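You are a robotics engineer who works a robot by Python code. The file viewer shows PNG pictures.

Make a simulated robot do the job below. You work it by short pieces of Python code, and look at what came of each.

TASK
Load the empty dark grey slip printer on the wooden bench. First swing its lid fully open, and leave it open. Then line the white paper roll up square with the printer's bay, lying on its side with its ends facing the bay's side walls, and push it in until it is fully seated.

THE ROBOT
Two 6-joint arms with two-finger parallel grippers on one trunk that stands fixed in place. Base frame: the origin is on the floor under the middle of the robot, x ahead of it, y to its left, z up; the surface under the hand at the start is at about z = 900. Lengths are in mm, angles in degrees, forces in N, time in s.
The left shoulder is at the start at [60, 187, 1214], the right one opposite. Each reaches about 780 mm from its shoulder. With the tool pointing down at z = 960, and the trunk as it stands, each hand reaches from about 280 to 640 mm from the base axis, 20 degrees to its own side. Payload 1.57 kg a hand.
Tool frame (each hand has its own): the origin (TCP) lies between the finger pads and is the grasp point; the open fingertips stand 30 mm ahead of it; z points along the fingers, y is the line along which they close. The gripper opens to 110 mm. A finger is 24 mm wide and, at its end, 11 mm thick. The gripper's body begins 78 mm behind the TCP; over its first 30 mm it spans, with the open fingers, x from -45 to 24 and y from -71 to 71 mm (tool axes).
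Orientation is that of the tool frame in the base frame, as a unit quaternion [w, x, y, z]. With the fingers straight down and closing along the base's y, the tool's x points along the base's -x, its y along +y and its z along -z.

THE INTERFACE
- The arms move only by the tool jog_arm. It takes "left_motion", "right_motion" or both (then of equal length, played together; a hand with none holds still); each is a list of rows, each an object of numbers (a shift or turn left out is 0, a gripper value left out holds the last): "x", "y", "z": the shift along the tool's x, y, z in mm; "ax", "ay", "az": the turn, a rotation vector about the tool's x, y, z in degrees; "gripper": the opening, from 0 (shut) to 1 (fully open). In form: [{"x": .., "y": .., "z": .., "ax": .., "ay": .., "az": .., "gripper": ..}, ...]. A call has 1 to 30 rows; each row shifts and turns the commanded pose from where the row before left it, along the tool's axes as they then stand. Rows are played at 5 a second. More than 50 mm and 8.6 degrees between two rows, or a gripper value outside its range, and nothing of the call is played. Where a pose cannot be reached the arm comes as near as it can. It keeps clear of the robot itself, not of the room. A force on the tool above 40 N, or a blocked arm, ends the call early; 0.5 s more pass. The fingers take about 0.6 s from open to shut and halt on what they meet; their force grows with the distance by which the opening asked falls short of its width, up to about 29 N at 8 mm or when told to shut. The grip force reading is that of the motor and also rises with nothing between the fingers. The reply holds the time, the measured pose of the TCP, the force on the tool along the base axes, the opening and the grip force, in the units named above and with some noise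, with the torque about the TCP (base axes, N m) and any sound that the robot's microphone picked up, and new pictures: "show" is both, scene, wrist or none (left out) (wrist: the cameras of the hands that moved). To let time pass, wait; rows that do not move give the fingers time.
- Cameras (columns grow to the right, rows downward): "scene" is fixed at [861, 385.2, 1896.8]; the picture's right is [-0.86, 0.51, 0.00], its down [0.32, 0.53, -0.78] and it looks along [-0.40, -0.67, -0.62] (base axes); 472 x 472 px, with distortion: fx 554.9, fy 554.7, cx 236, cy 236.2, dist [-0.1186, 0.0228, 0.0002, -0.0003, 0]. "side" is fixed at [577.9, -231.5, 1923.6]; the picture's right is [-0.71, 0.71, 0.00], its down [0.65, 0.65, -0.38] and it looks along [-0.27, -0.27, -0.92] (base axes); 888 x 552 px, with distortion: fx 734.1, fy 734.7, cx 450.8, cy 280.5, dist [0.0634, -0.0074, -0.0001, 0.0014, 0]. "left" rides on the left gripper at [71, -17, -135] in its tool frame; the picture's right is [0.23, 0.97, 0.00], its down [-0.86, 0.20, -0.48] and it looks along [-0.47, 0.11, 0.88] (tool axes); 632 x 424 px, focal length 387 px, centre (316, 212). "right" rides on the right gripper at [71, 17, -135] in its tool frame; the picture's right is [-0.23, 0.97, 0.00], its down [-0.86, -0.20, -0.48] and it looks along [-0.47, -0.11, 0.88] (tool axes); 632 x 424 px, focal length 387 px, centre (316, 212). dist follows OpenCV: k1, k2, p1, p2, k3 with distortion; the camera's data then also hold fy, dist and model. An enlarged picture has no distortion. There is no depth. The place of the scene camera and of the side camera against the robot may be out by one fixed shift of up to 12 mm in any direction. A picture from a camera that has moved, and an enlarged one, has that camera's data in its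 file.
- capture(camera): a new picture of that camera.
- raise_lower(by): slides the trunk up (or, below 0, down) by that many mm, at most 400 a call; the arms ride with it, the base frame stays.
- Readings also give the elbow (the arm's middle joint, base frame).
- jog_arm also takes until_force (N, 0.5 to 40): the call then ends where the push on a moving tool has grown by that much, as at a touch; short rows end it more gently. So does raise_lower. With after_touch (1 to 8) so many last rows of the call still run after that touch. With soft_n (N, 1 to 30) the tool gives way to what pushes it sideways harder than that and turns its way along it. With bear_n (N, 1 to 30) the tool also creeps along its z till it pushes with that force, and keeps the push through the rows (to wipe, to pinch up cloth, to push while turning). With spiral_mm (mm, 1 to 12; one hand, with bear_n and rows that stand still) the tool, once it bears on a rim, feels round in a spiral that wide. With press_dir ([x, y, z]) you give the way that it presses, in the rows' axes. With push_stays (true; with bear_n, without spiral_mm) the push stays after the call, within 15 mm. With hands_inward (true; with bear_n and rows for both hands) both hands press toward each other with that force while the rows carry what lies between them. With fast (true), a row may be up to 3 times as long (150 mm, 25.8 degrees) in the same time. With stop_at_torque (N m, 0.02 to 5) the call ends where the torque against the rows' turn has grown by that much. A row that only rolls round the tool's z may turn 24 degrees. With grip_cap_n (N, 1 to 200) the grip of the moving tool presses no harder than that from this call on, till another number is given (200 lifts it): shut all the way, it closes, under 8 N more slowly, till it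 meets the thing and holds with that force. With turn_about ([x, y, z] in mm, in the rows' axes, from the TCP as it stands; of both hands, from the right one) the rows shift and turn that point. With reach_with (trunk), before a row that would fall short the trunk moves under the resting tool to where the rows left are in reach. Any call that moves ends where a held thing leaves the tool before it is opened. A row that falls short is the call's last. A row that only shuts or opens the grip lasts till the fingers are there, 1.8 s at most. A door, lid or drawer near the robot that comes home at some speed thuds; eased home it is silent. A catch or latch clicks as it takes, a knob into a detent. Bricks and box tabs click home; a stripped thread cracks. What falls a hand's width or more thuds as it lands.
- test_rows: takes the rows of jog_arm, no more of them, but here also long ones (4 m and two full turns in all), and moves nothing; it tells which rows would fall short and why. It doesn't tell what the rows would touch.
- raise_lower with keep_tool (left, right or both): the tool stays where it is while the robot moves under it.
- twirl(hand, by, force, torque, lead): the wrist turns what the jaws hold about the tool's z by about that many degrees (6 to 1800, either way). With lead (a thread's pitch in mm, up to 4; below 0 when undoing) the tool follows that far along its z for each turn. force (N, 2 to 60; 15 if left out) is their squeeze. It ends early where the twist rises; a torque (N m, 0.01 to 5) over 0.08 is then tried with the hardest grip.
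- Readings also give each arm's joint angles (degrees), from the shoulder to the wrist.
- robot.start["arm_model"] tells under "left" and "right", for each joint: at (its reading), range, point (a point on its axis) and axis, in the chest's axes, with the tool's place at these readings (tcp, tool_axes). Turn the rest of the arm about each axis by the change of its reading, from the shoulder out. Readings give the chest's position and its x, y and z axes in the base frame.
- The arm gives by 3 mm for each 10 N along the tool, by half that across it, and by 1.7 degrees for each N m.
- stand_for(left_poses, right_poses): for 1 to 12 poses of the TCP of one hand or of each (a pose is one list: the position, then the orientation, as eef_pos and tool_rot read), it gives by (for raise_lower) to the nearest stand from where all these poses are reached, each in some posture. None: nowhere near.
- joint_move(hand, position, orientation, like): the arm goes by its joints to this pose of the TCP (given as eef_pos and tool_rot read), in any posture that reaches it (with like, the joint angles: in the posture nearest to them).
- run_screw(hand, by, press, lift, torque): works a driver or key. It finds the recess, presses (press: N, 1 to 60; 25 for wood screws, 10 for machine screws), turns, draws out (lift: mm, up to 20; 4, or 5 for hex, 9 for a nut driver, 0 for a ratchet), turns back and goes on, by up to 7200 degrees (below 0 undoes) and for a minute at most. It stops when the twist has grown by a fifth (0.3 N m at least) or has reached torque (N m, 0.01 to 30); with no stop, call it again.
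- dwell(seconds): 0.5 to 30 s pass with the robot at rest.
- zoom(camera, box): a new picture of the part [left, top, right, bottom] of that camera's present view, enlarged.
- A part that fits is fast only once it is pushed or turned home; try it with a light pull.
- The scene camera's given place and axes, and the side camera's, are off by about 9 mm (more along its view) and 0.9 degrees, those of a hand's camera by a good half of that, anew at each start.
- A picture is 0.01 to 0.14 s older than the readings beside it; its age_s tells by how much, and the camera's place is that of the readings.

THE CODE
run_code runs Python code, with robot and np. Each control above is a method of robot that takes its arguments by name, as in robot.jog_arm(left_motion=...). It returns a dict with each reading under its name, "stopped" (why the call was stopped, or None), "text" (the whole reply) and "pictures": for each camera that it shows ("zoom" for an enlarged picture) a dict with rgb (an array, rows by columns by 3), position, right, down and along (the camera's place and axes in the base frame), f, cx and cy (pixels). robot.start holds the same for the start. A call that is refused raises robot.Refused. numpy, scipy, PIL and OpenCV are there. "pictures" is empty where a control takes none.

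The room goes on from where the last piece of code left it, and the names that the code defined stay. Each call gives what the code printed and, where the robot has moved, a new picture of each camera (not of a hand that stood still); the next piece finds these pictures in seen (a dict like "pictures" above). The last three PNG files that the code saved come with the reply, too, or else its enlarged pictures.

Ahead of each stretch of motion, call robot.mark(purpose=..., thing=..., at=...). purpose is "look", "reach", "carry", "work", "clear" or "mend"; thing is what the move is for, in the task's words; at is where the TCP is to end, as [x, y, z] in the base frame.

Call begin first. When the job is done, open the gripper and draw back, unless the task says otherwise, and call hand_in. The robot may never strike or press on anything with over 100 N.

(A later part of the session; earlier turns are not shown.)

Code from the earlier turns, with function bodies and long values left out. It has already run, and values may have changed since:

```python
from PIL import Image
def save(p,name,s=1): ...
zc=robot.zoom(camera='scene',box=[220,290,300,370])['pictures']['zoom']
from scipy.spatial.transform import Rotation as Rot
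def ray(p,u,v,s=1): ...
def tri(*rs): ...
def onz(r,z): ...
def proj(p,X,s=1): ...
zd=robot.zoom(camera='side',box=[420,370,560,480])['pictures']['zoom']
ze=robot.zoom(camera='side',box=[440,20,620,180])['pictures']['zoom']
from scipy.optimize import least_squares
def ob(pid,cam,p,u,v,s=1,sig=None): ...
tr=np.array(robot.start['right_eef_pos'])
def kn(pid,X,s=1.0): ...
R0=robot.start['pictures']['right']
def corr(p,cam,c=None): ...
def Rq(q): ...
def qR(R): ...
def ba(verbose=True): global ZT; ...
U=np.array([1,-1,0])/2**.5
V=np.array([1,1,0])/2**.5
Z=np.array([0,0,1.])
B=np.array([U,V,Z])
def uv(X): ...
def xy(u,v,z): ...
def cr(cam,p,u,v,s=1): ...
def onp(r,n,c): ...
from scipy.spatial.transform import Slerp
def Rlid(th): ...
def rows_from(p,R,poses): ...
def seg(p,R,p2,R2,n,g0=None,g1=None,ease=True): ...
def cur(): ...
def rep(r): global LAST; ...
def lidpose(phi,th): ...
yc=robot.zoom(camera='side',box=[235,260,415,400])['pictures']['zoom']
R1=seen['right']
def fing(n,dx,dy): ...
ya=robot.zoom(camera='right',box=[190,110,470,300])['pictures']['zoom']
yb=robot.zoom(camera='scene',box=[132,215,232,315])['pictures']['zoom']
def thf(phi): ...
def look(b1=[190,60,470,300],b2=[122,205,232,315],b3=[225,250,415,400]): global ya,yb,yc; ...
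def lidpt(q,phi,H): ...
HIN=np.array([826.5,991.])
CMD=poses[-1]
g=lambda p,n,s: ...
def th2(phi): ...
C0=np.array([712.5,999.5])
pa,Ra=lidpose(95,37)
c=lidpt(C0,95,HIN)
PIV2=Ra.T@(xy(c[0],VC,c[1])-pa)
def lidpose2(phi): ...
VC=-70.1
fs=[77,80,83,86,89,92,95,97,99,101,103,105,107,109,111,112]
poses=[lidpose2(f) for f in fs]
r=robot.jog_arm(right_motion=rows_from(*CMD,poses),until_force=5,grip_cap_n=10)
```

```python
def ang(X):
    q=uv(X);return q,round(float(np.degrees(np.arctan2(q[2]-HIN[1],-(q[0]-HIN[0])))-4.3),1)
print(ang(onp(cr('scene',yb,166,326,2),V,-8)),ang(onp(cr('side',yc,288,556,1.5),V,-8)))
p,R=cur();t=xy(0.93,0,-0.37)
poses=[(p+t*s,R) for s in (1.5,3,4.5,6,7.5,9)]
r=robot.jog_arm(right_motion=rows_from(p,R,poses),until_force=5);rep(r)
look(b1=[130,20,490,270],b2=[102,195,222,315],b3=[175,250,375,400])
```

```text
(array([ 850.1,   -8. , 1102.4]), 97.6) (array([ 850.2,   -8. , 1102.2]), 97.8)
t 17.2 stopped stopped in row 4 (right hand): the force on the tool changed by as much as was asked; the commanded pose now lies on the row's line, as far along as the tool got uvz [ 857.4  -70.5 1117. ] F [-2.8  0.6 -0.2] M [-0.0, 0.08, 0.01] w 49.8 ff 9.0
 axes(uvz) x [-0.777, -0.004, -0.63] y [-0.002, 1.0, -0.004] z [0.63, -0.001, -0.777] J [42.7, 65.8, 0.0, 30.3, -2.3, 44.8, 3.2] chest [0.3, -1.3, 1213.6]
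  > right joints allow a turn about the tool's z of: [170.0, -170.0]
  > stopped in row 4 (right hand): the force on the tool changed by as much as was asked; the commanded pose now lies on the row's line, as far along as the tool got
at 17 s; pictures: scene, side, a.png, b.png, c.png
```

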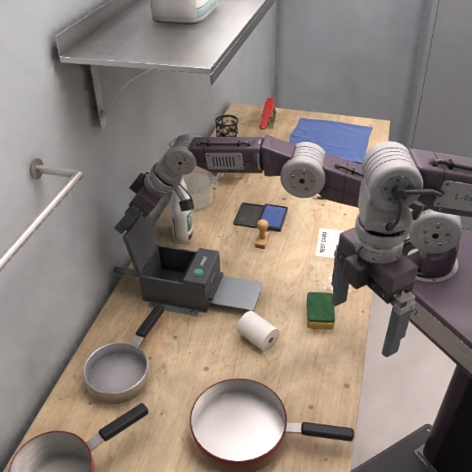

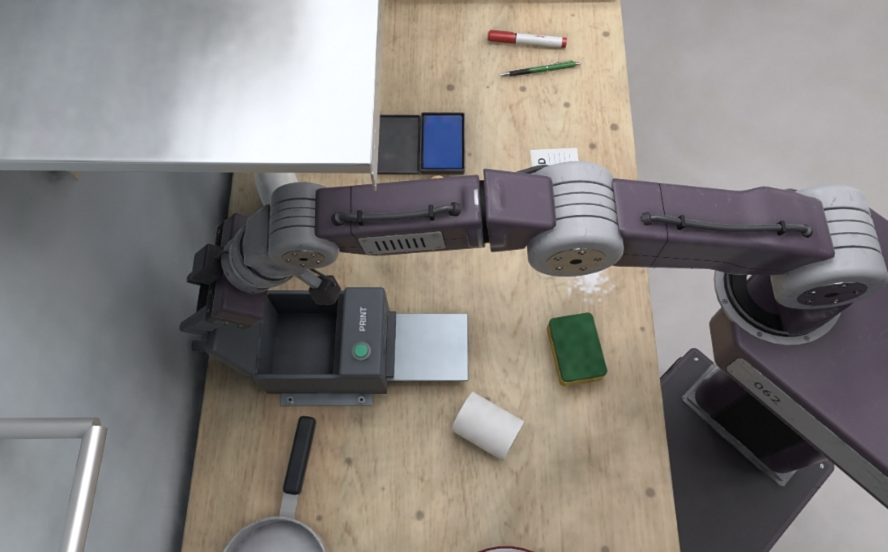

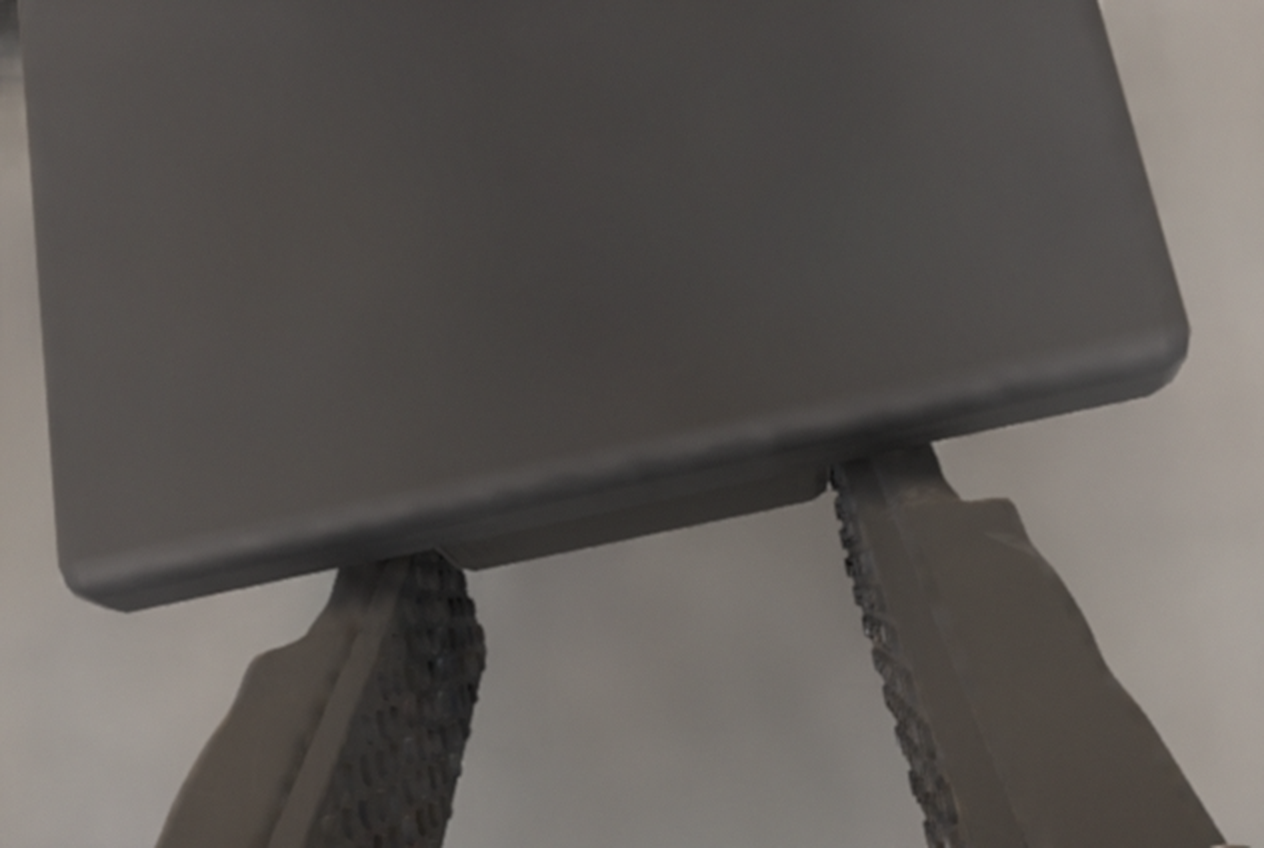

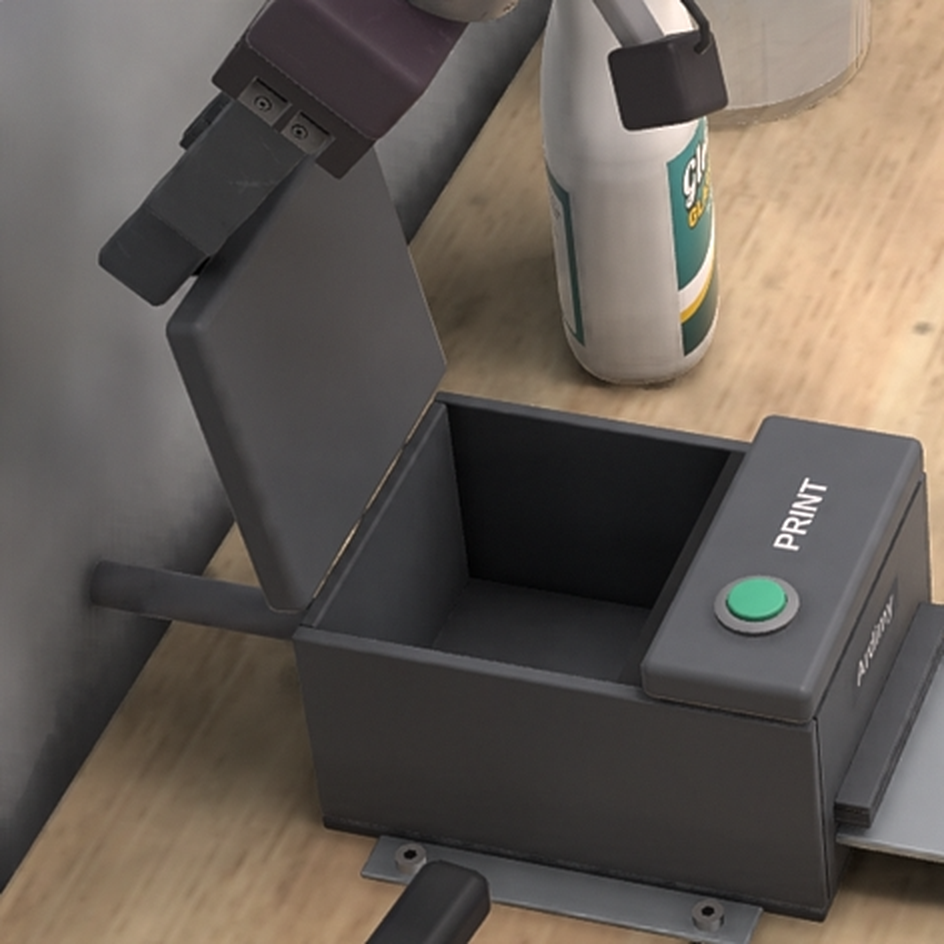

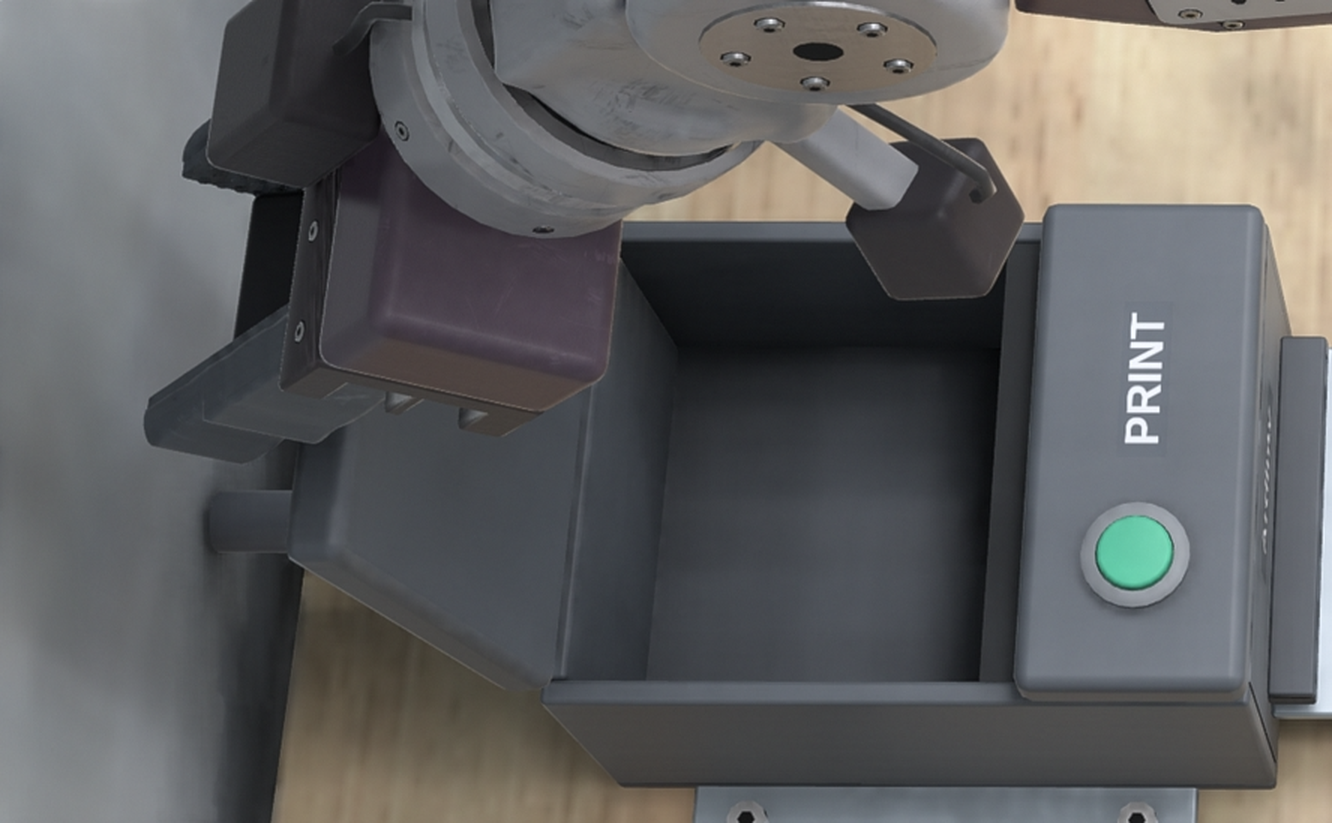

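```python
import cv2
def rect(p,cam,O,E1,E2,r1,r2,k=8,step=10,gain=1.0):
    a=np.arange(r1[0],r1[1],1/k);b=np.arange(r2[0],r2[1],1/k)
    A,Bb=np.meshgrid(a,b);X=O+A[...,None]*E1+Bb[...,None]*E2
    q=proj(corr(p,cam),X.reshape(-1,3)).reshape(*A.shape,2).astype('float32')-0.5
    im=cv2.remap(np.ascontiguousarray(p['rgb']),q[...,0],q[...,1],cv2.INTER_CUBIC)
    im=np.clip(im*gain,0,255).astype('uint8');ov=im.copy()
    for t in range(int(np.ceil(r1[0]/step)*step),int(r1[1]),step):
        x=int((t-r1[0])*k);cv2.line(ov,(x,0),(x,im.shape[0]),(255,0,0),1);cv2.putText(im,str(t),(x+2,12),0,0.4,(255,255,0));cv2.putText(ov,str(t),(x+2,12),0,0.4,(255,255,0))
    for t in range(int(np.ceil(r2[0]/step)*step),int(r2[1]),step):
        y=int((t-r2[0])*k);cv2.line(ov,(0,y),(im.shape[1],y),(255,0,0),1);cv2.putText(im,str(t),(2,y-2),0,0.4,(255,255,0));cv2.putText(ov,str(t),(2,y-2),0,0.4,(255,255,0))
    return cv2.addWeighted(im,0.6,ov,0.4,0)
Rs=Rq(robot.start['right_tool_rot'])
Image.fromarray(rect(R0,'right',tr+Rs[:,0]*12,Rs[:,1],Rs[:,2],(-85,85),(-70,40),gain=1.4)).save('a.png')
Image.fromarray(rect(ze,'side',tr-Rs[:,0]*12,Rs[:,1],Rs[:,2],(-85,85),(-70,40),gain=1.6)).save('b.png')
p,R=cur()
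Image.fromarray(rect(robot.zoom(camera='right',box=[100,90,530,380])['pictures']['zoom'],'right',p+R[:,0]*12,R[:,1],R[:,2],(-55,55),(-70,40),gain=1.8)).save('c.png')
```

```text
at 17 s; pictures: a.png, b.png, c.png
```

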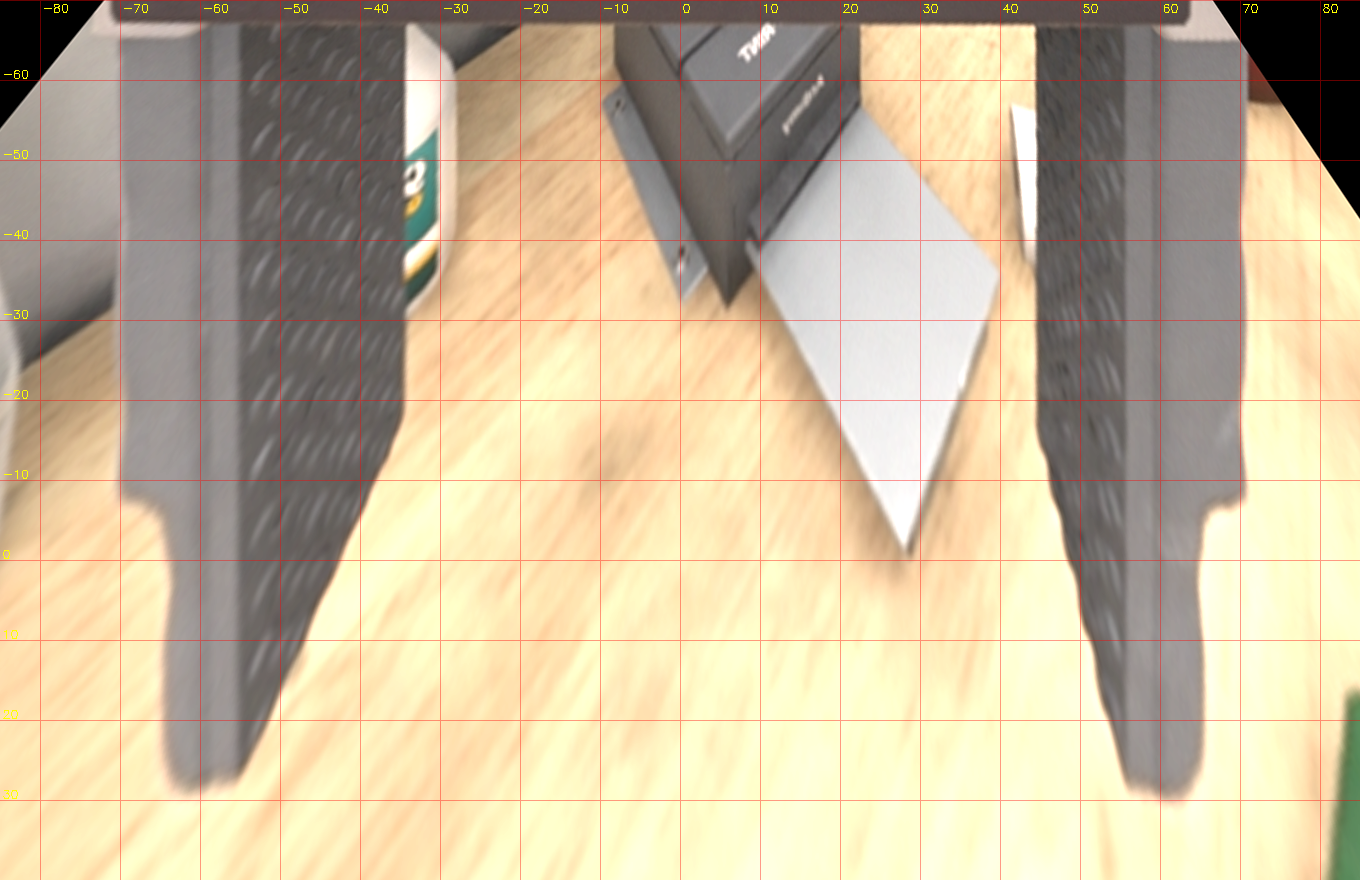

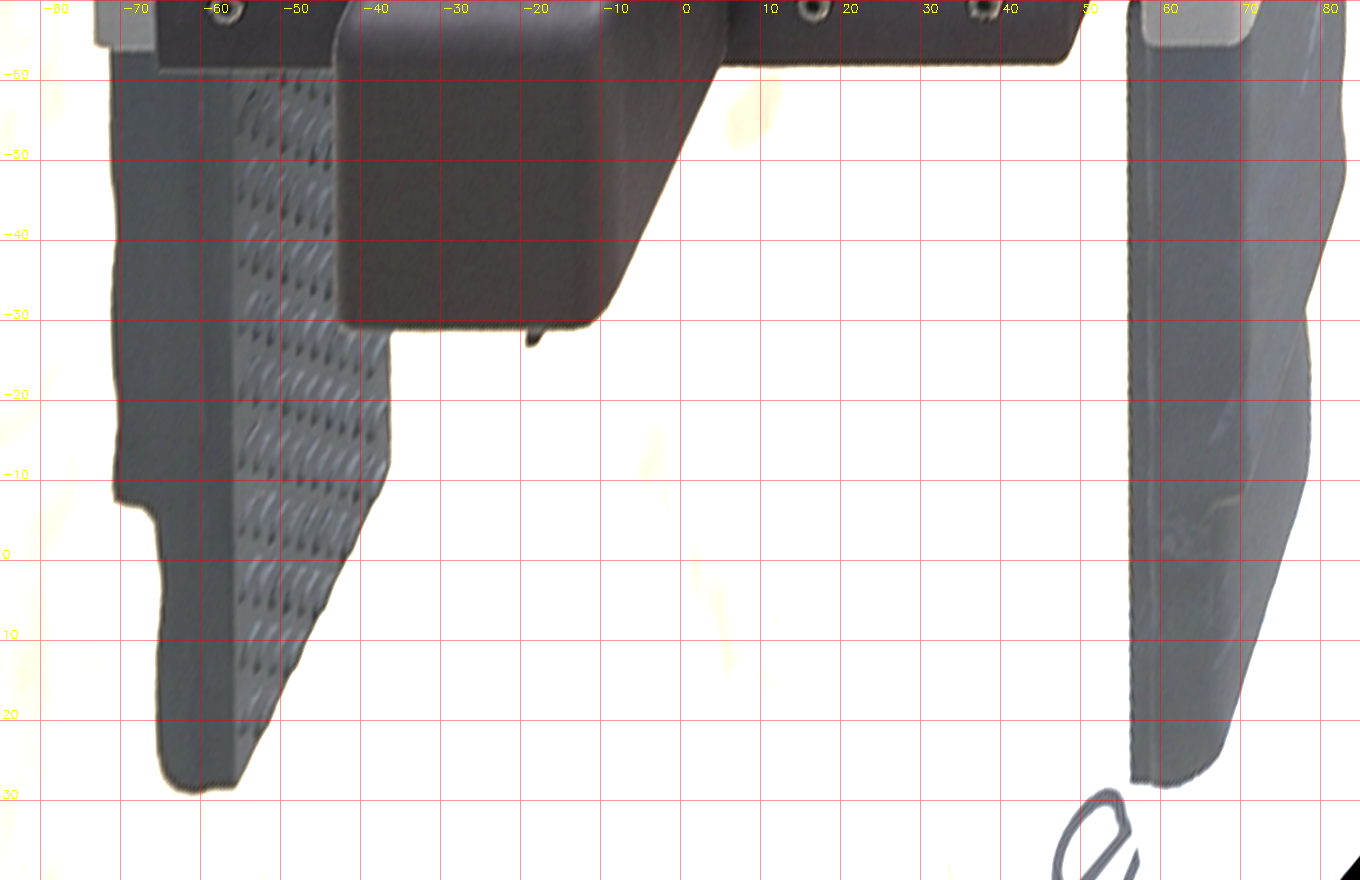

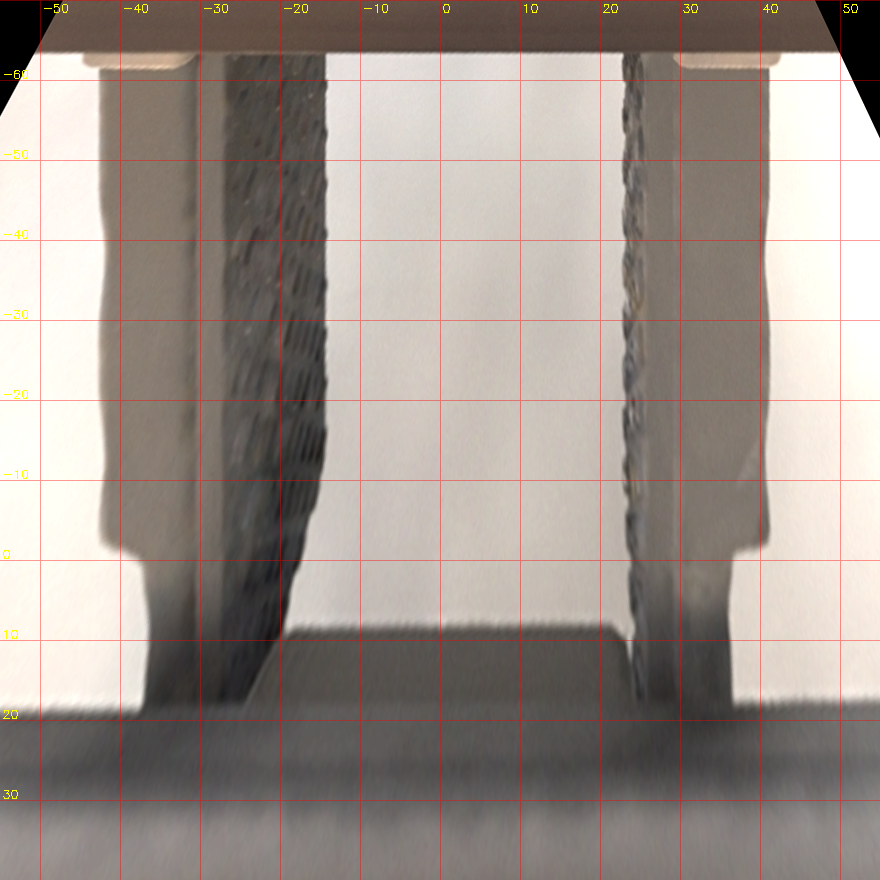

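```python
from scipy.interpolate import PchipInterpolator,CubicSpline
p,R=cur()
print('cam in tool',R.T@(ya['position']-p),np.round(R.T@ya['along'],4).tolist(),Rs.T@(R0['position']-tr),np.round(Rs.T@R0['along'],4).tolist())
cs=np.array([onz(cr('side',zd,*a),929.3) for a in ((358,110),(616,258),(510,454),(251,300))])
RC=cs.mean(0);AX=(cs[1]+cs[2]-cs[0]-cs[3])/2;print('len',np.linalg.norm(AX),'dia',np.linalg.norm(cs[2]+cs[3]-cs[0]-cs[1])/2);AX/=np.linalg.norm(AX);print(RC,uv(RC),np.round(uv(AX),3).tolist())
Rr=np.array([np.cross(AX,-Z),AX,-Z]).T
ROFF=np.array([6,0,48.])
pr=RC-Rr@ROFF;prer=pr+[0,0,42]
def curve(ws,R,R2,n,s0=0,s1=1,g=None):
    ws=np.array(ws);d=np.r_[0,np.cumsum(np.linalg.norm(np.diff(ws,axis=0),axis=1))];sp=PchipInterpolator(d/d[-1],ws@B.T)
    sl=Slerp([0,1],Rot.from_matrix([R,R2]));out=[]
    for i in range(1,n+1):
        s=i/n;s=min(1,0.3*s+0.7*(3*s*s-2*s**3));k=float(np.clip((s-s0)/(s1-s0),0,1))
        out.append((B.T@sp(s),sl(k).as_matrix(),None if g is None else g[0]+(g[1]-g[0])*k))
    return out
poses=curve([p,xy(853,-70,1140),xy(828,-69,1162),xy(760,-55,1160),xy(600,15,1095),prer],R,Rr,17,0.12,0.97,(0.62,0.92))
rows=rows_from(p,R,poses)
print(max(np.linalg.norm([r['x'],r['y'],r['z']]) for r in rows),max(np.linalg.norm([r['ax'],r['ay'],r['az']]) for r in rows))
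for q in poses:print(uv(q[0]),uv(q[0]+q[1]@[12,0,30]),uv(q[0]-243*q[1][:,2]))
tx=robot.test_rows(right_motion=rows)['text'];print(tx)
if 'every row is in reach' in tx:
    robot.mark(purpose='clear',thing="printer's lid",at=poses[3][0].tolist())
    r=robot.jog_arm(right_motion=[{'gripper':0.62}]);rep(r)
    robot.mark(purpose='reach',thing="white paper roll",at=pr.tolist())
    r=robot.jog_arm(right_motion=rows);rep(r);print(uv(prer))
    look(b1=[130,20,490,270],b2=[102,205,302,385],b3=[175,250,575,500])
```

```text
cam in tool [  72.7   17.5 -135.3] [-0.4653, -0.1093, 0.8784] [  70.9   17.5 -136.8] [-0.4657, -0.1082, 0.8783]
len 80.40144828983702 dia 60.25116091846233
[ 394.1 -333.3  929.3] [514.4  43.  929.3] [-0.863, 0.506, 0.0]
35.31243422663434 6.5444218243653225
[ 856.3  -70.3 1128.3] [ 865.8  -70.4 1097.4] [ 703.2  -70.  1317. ]
[ 851.8  -69.9 1142.7] [ 861.4  -70.  1111.8] [ 698.8  -69.6 1331.4]
[ 836.2  -69.4 1159.4] [ 845.8  -69.5 1128.5] [ 683.2  -69.  1348.1]
[ 813.8  -67.4 1161.9] [ 822.3  -67.6 1130.7] [ 667.7  -71.8 1356. ]
[ 785.3  -61.6 1161.1] [ 792.3  -62.  1129.6] [ 649.2  -71.4 1362.1]
[ 755.2  -53.7 1159.7] [ 760.6  -54.5 1127.8] [ 630.8  -68.4 1367.9]
[ 725.5  -43.5 1154.8] [ 729.2  -44.9 1122.7] [ 614.2  -62.  1370. ]
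[ 695.3  -30.6 1145.2] [ 697.4  -32.8 1113. ] [ 598.4  -51.6 1367.1]
[ 665.8  -16.4 1132.2] [ 666.2  -19.6 1100. ] [ 583.9  -38.3 1359.9]
[ 637.5   -2.3 1117.1] [ 636.5   -6.6 1085.1] [ 570.8  -23.6 1349.8]
[ 611.3   10.1 1101.8] [ 608.9    4.7 1070. ] [ 559.3   -9.1 1338.4]
[ 587.6   20.1 1086.9] [ 584.1   13.5 1055.5] [ 549.6    4.2 1326.4]
[ 566.9   28.6 1070.5] [ 562.4   20.9 1039.5] [ 541.4   16.8 1311.9]
[ 549.3   35.7 1054.1] [ 544.1   26.9 1023.5] [ 534.7   28.3 1296.6]
[ 535.    41.4 1039.3] [ 529.3   31.6 1009. ] [ 529.3   38.2 1282.2]
[ 524.3   45.5 1027.3] [518.2  35.2 997.3] [ 524.3   45.5 1270.3]
[ 517.4   48.2 1019.3] [511.3  37.8 989.3] [ 517.4   48.2 1262.3]
every row is in reach
t 18.5 stopped None uvz [ 857.1  -69.8 1116.9] F [-1.3 -0.7 -0.2] M [-0.01, 0.01, -0.02] w 67.8 ff 0.1
 axes(uvz) x [-0.771, -0.001, -0.637] y [-0.0, 1.0, -0.001] z [0.637, -0.0, -0.771] J [42.7, 64.2, 0.0, 33.9, -2.2, 42.3, 3.3] chest [3.2, -2.2, 1213.7]
  > right joints allow a turn about the tool's z of: [170.0, -170.0]
t 22.9 stopped None uvz [ 518.1   49.1 1017.3] F [-0.2  0.2 -0.6] M [0.0, 0.03, 0.01] w 99.8 ff 0.2
 axes(uvz) x [-0.508, -0.861, -0.005] y [-0.861, 0.508, -0.009] z [0.01, -0.0, -1.0] J [22.7, 32.9, 0.0, 108.2, -0.5, 38.3, -36.7] chest [1.5, -1.0, 1213.6]
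  > right joints allow a turn about the tool's z of: [210.0, -130.0]
[ 517.4   48.2 1019.3]
at 23 s; pictures: scene, right, side, a.png, b.png, c.png
```

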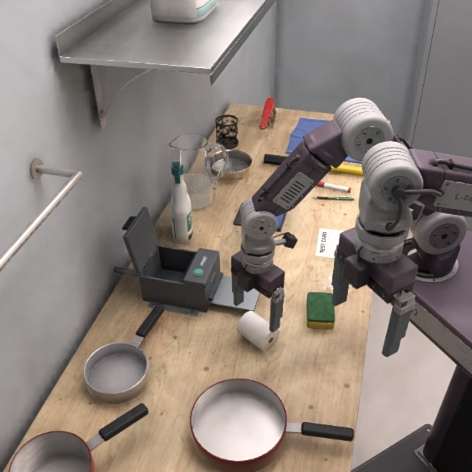

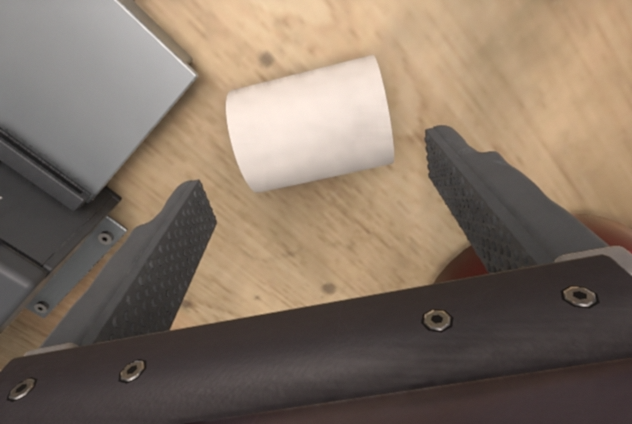

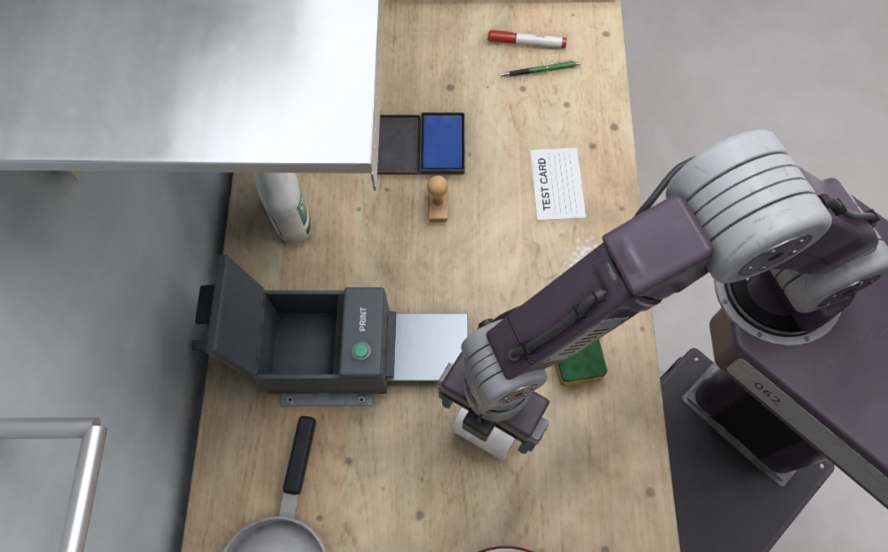

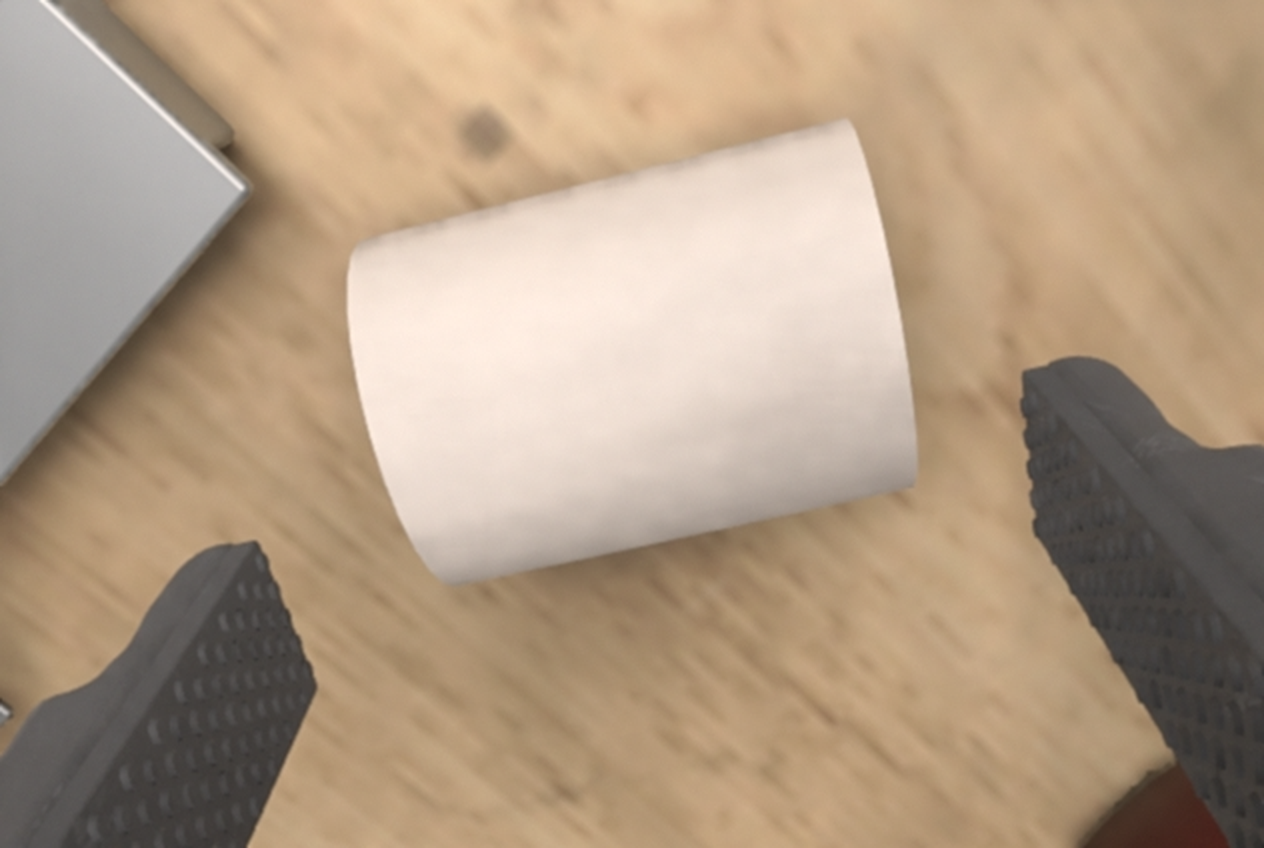

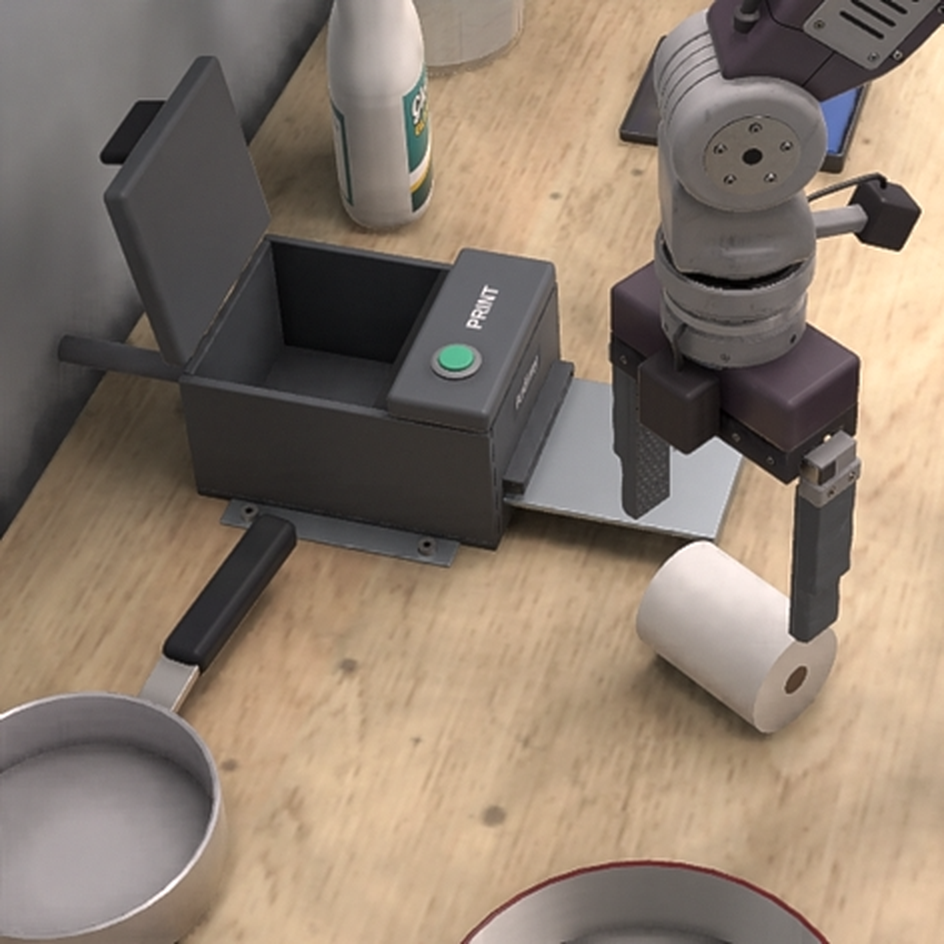

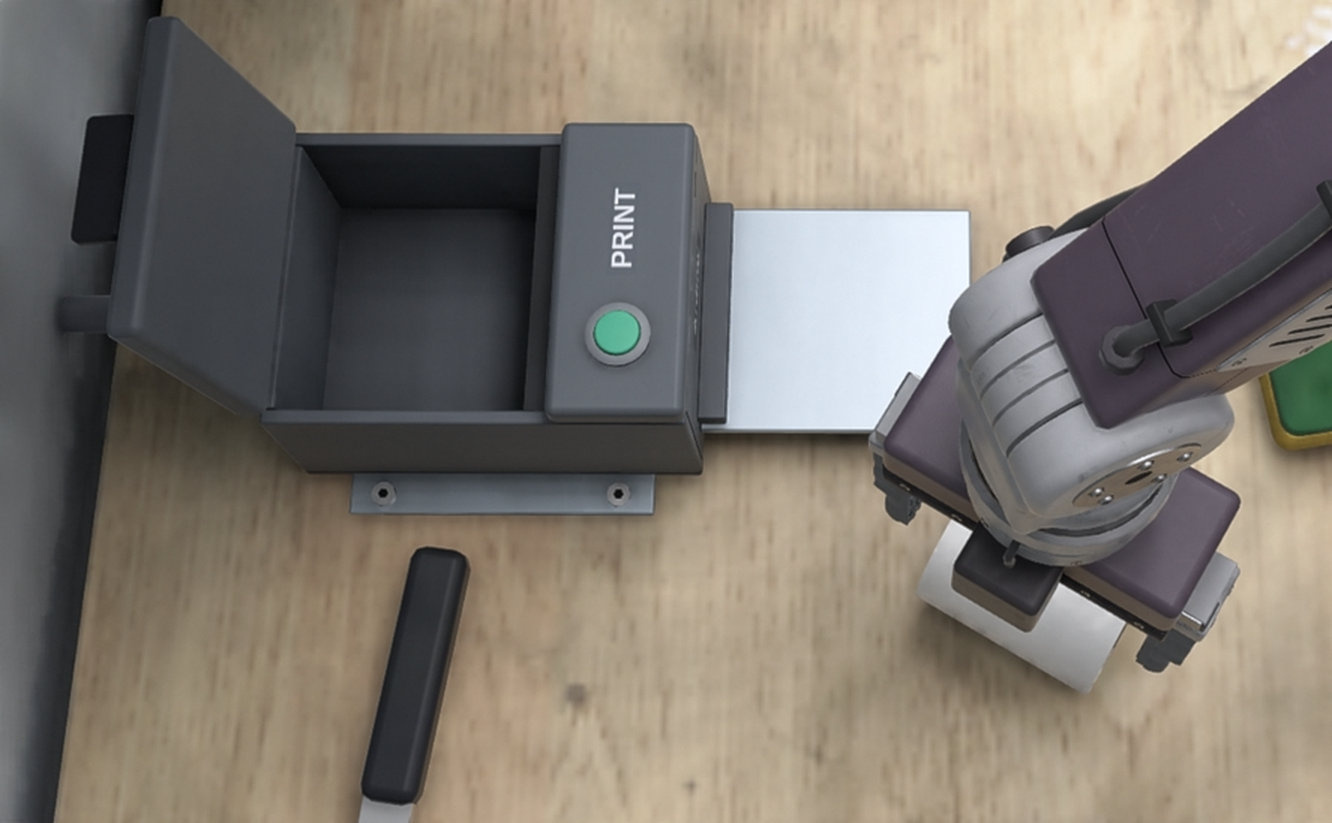

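```python
print('lid',ang(onp(cr('side',yc,107,334,1.5),V,-8)))
p,R=cur();R2=seen['right']
for q in (ya,R2,R1):print(q['position'],R.T@(q['position']-p))
ob('tray near','right',ya,250,190,2,0.003);ob('screwfront','right',R2,105,239,1,0.003);ob('screwrear','right',R2,41,308,1,0.003);ob('k5','right',R2,329,288.5,1,0.003)
fing('f2a',1,-1);ob('f2a','scene',yb,668,497,2)
fing('f2b',-1,-1);ob('f2b','scene',yb,637,519,2)
ba(['tray near','screwfront','screwrear','k5','f2a','f2b','arrN'])
edge=[('right',ya,2,[(400,233),(600,180),(800,130),(500,576),(700,533),(880,493)]),('side',zd,1,[(400,134),(580,237),(290,326),(480,436)]),('scene',zc,2,[(440,286),(640,432),(250,522),(460,679)])]
rs=[cr(c,q,*a,s) for c,q,s,l in edge for a in l]
N=np.cross(AX,Z)
def f(x):
    c=RC+N*x[0]+Z*x[1];a=AX+N*x[2];a/=np.linalg.norm(a)
    return [abs((o-c)@np.cross(a,d))/np.linalg.norm(np.cross(a,d))-x[3] for o,d in rs]
s=least_squares(f,[0,0,0,30]);print(np.round(s.x,3).tolist(),s.fun)
for a in ((356,246),(448,583),(849,119),(916,485)):print(Rr.T@(onp(cr('right',ya,*a,2),(ya['position']-RC)-AX*(AX@(ya['position']-RC)),((ya['position']-RC)-AX*(AX@(ya['position']-RC)))@RC)-RC))
for k,a in (('in far front',(541,146)),('in near front',(524,411)),('in near rear',(276,409)),('in far rear',(305,145)),('out near',(400,422.5)),('out far',(420,133))):print(k,uv(onz(cr('side',yc,*a,1.5),985)))
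```

```text
lid (array([ 850.2,   -8. , 1102.9]), 97.6)
[ 327.2 -333.3 1151.8] [  71.3   15.7 -135. ]
[ 327.2 -333.3 1151.8] [  71.3   15.7 -135. ]
[ 393.9 -465.7 1187.4] [  39.7 -129.5 -169.2]
scene [9.11, 2.44, -0.57, -0.29, -1.22, 0.02]
side [4.37, -5.3, -1.06, -0.12, 0.11, -0.23]
right [-0.3, -1.05, 6.18, -0.25, 0.01, -0.08]
left [0.91, 1.36, 4.78, 0.2, -0.37, 0.0]
table [899.5  11.4   0.7  29.1]
arrN [ 522.8 -567.1 1000.1] [0.6 0.7 1.7] [('side', 0.1), ('scene', 0.2), ('right', 0.1)]
f2a [ 403.2 -383.6  988.4] [0.6 0.7 1.7] [('scene', 0.7)]
f2b [ 424.8 -377.8  988.7] [0.6 0.7 1.6] [('scene', 0.4)]
k5 [ 538.1 -319.5  899.5] [0.8 0.7 2. ] [('side', 0.3), ('scene', 0.4), ('left', 0.2), ('right', 1.0)]
screwfront [ 489.6 -487.6  906.8] [0.7 0.9 2.1] [('side', 0.5), ('scene', 0.1), ('right', 0.6)]
screwrear [ 560.3 -558.3  906.2] [0.8 1.  2.1] [('side', 0.4), ('scene', 0.3), ('right', 0.4)]
tray near [ 368.1 -398.6  927.3] [0.6 0.7 2.2] [('side', 0.5), ('scene', 0.4), ('right', 0.2), ('right', 0.6)]
[-0.143, 0.044, -0.005, 29.707] [-0.1  0.2  0.1 -0.1  0.  -0.1 -0.2 -0.3  0.3  0.   0.5 -0.1  0.  -0.2]
[ 28.3 -45.1   8.2]
[-28.  -44.4  -8.2]
[29.  38.4  8.4]
[-28.4  38.5  -8.3]
in far front [ 720.8 -126.2  985. ]
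in near front [720.6 -13.2 985. ]
in near rear [819.1 -13.6 985. ]
in far rear [ 818.7 -126.2  985. ]
out near [769.5  -8.3 985. ]
out far [ 771.4 -131.7  985. ]
at 23 s; pictures: none, as the robot has not moved
```

```python
pr=RC-Rr@np.array([6,0.8,47.5])
p,R=cur()
r=robot.jog_arm(right_motion=rows_from(p,R,seg(p,R,pr,Rr,5,0.91,0.85)));rep(r);print(uv(pr))
r=robot.jog_arm(right_motion=[{'gripper':0}],grip_cap_n=22);rep(r)
look(b1=[130,60,490,310],b2=[215,275,305,365],b3=[410,350,590,490])
```

```text
t 24.3 stopped None uvz [518.8  49.3 975.9] F [0.6 0.7 0.1] M [0.01, 0.01, 0.0] w 93.9 ff 0.1
 axes(uvz) x [-0.51, -0.86, 0.002] y [-0.86, 0.51, -0.002] z [0.0, -0.003, -1.0] J [22.8, 39.1, 0.0, 108.6, -0.4, 32.2, -36.9] chest [1.7, -1.2, 1213.6]
  > right joints allow a turn about the tool's z of: [210.0, -130.0]
[518.1  47.8 976.8]
t 25.2 stopped None uvz [518.7  49.6 975.9] F [-1.7  0.8  0.2] M [0.02, -0.01, -0.01] w 79.6 ff 20.1
 axes(uvz) x [-0.51, -0.86, 0.004] y [-0.86, 0.51, 0.001] z [-0.002, -0.003, -1.0] J [22.8, 39.3, 0.0, 108.2, -0.2, 32.6, -37.0] chest [1.5, -0.8, 1213.6]
  > right joints allow a turn about the tool's z of: [210.0, -130.0]
at 25 s; pictures: scene, right, side, a.png, b.png, c.png
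```

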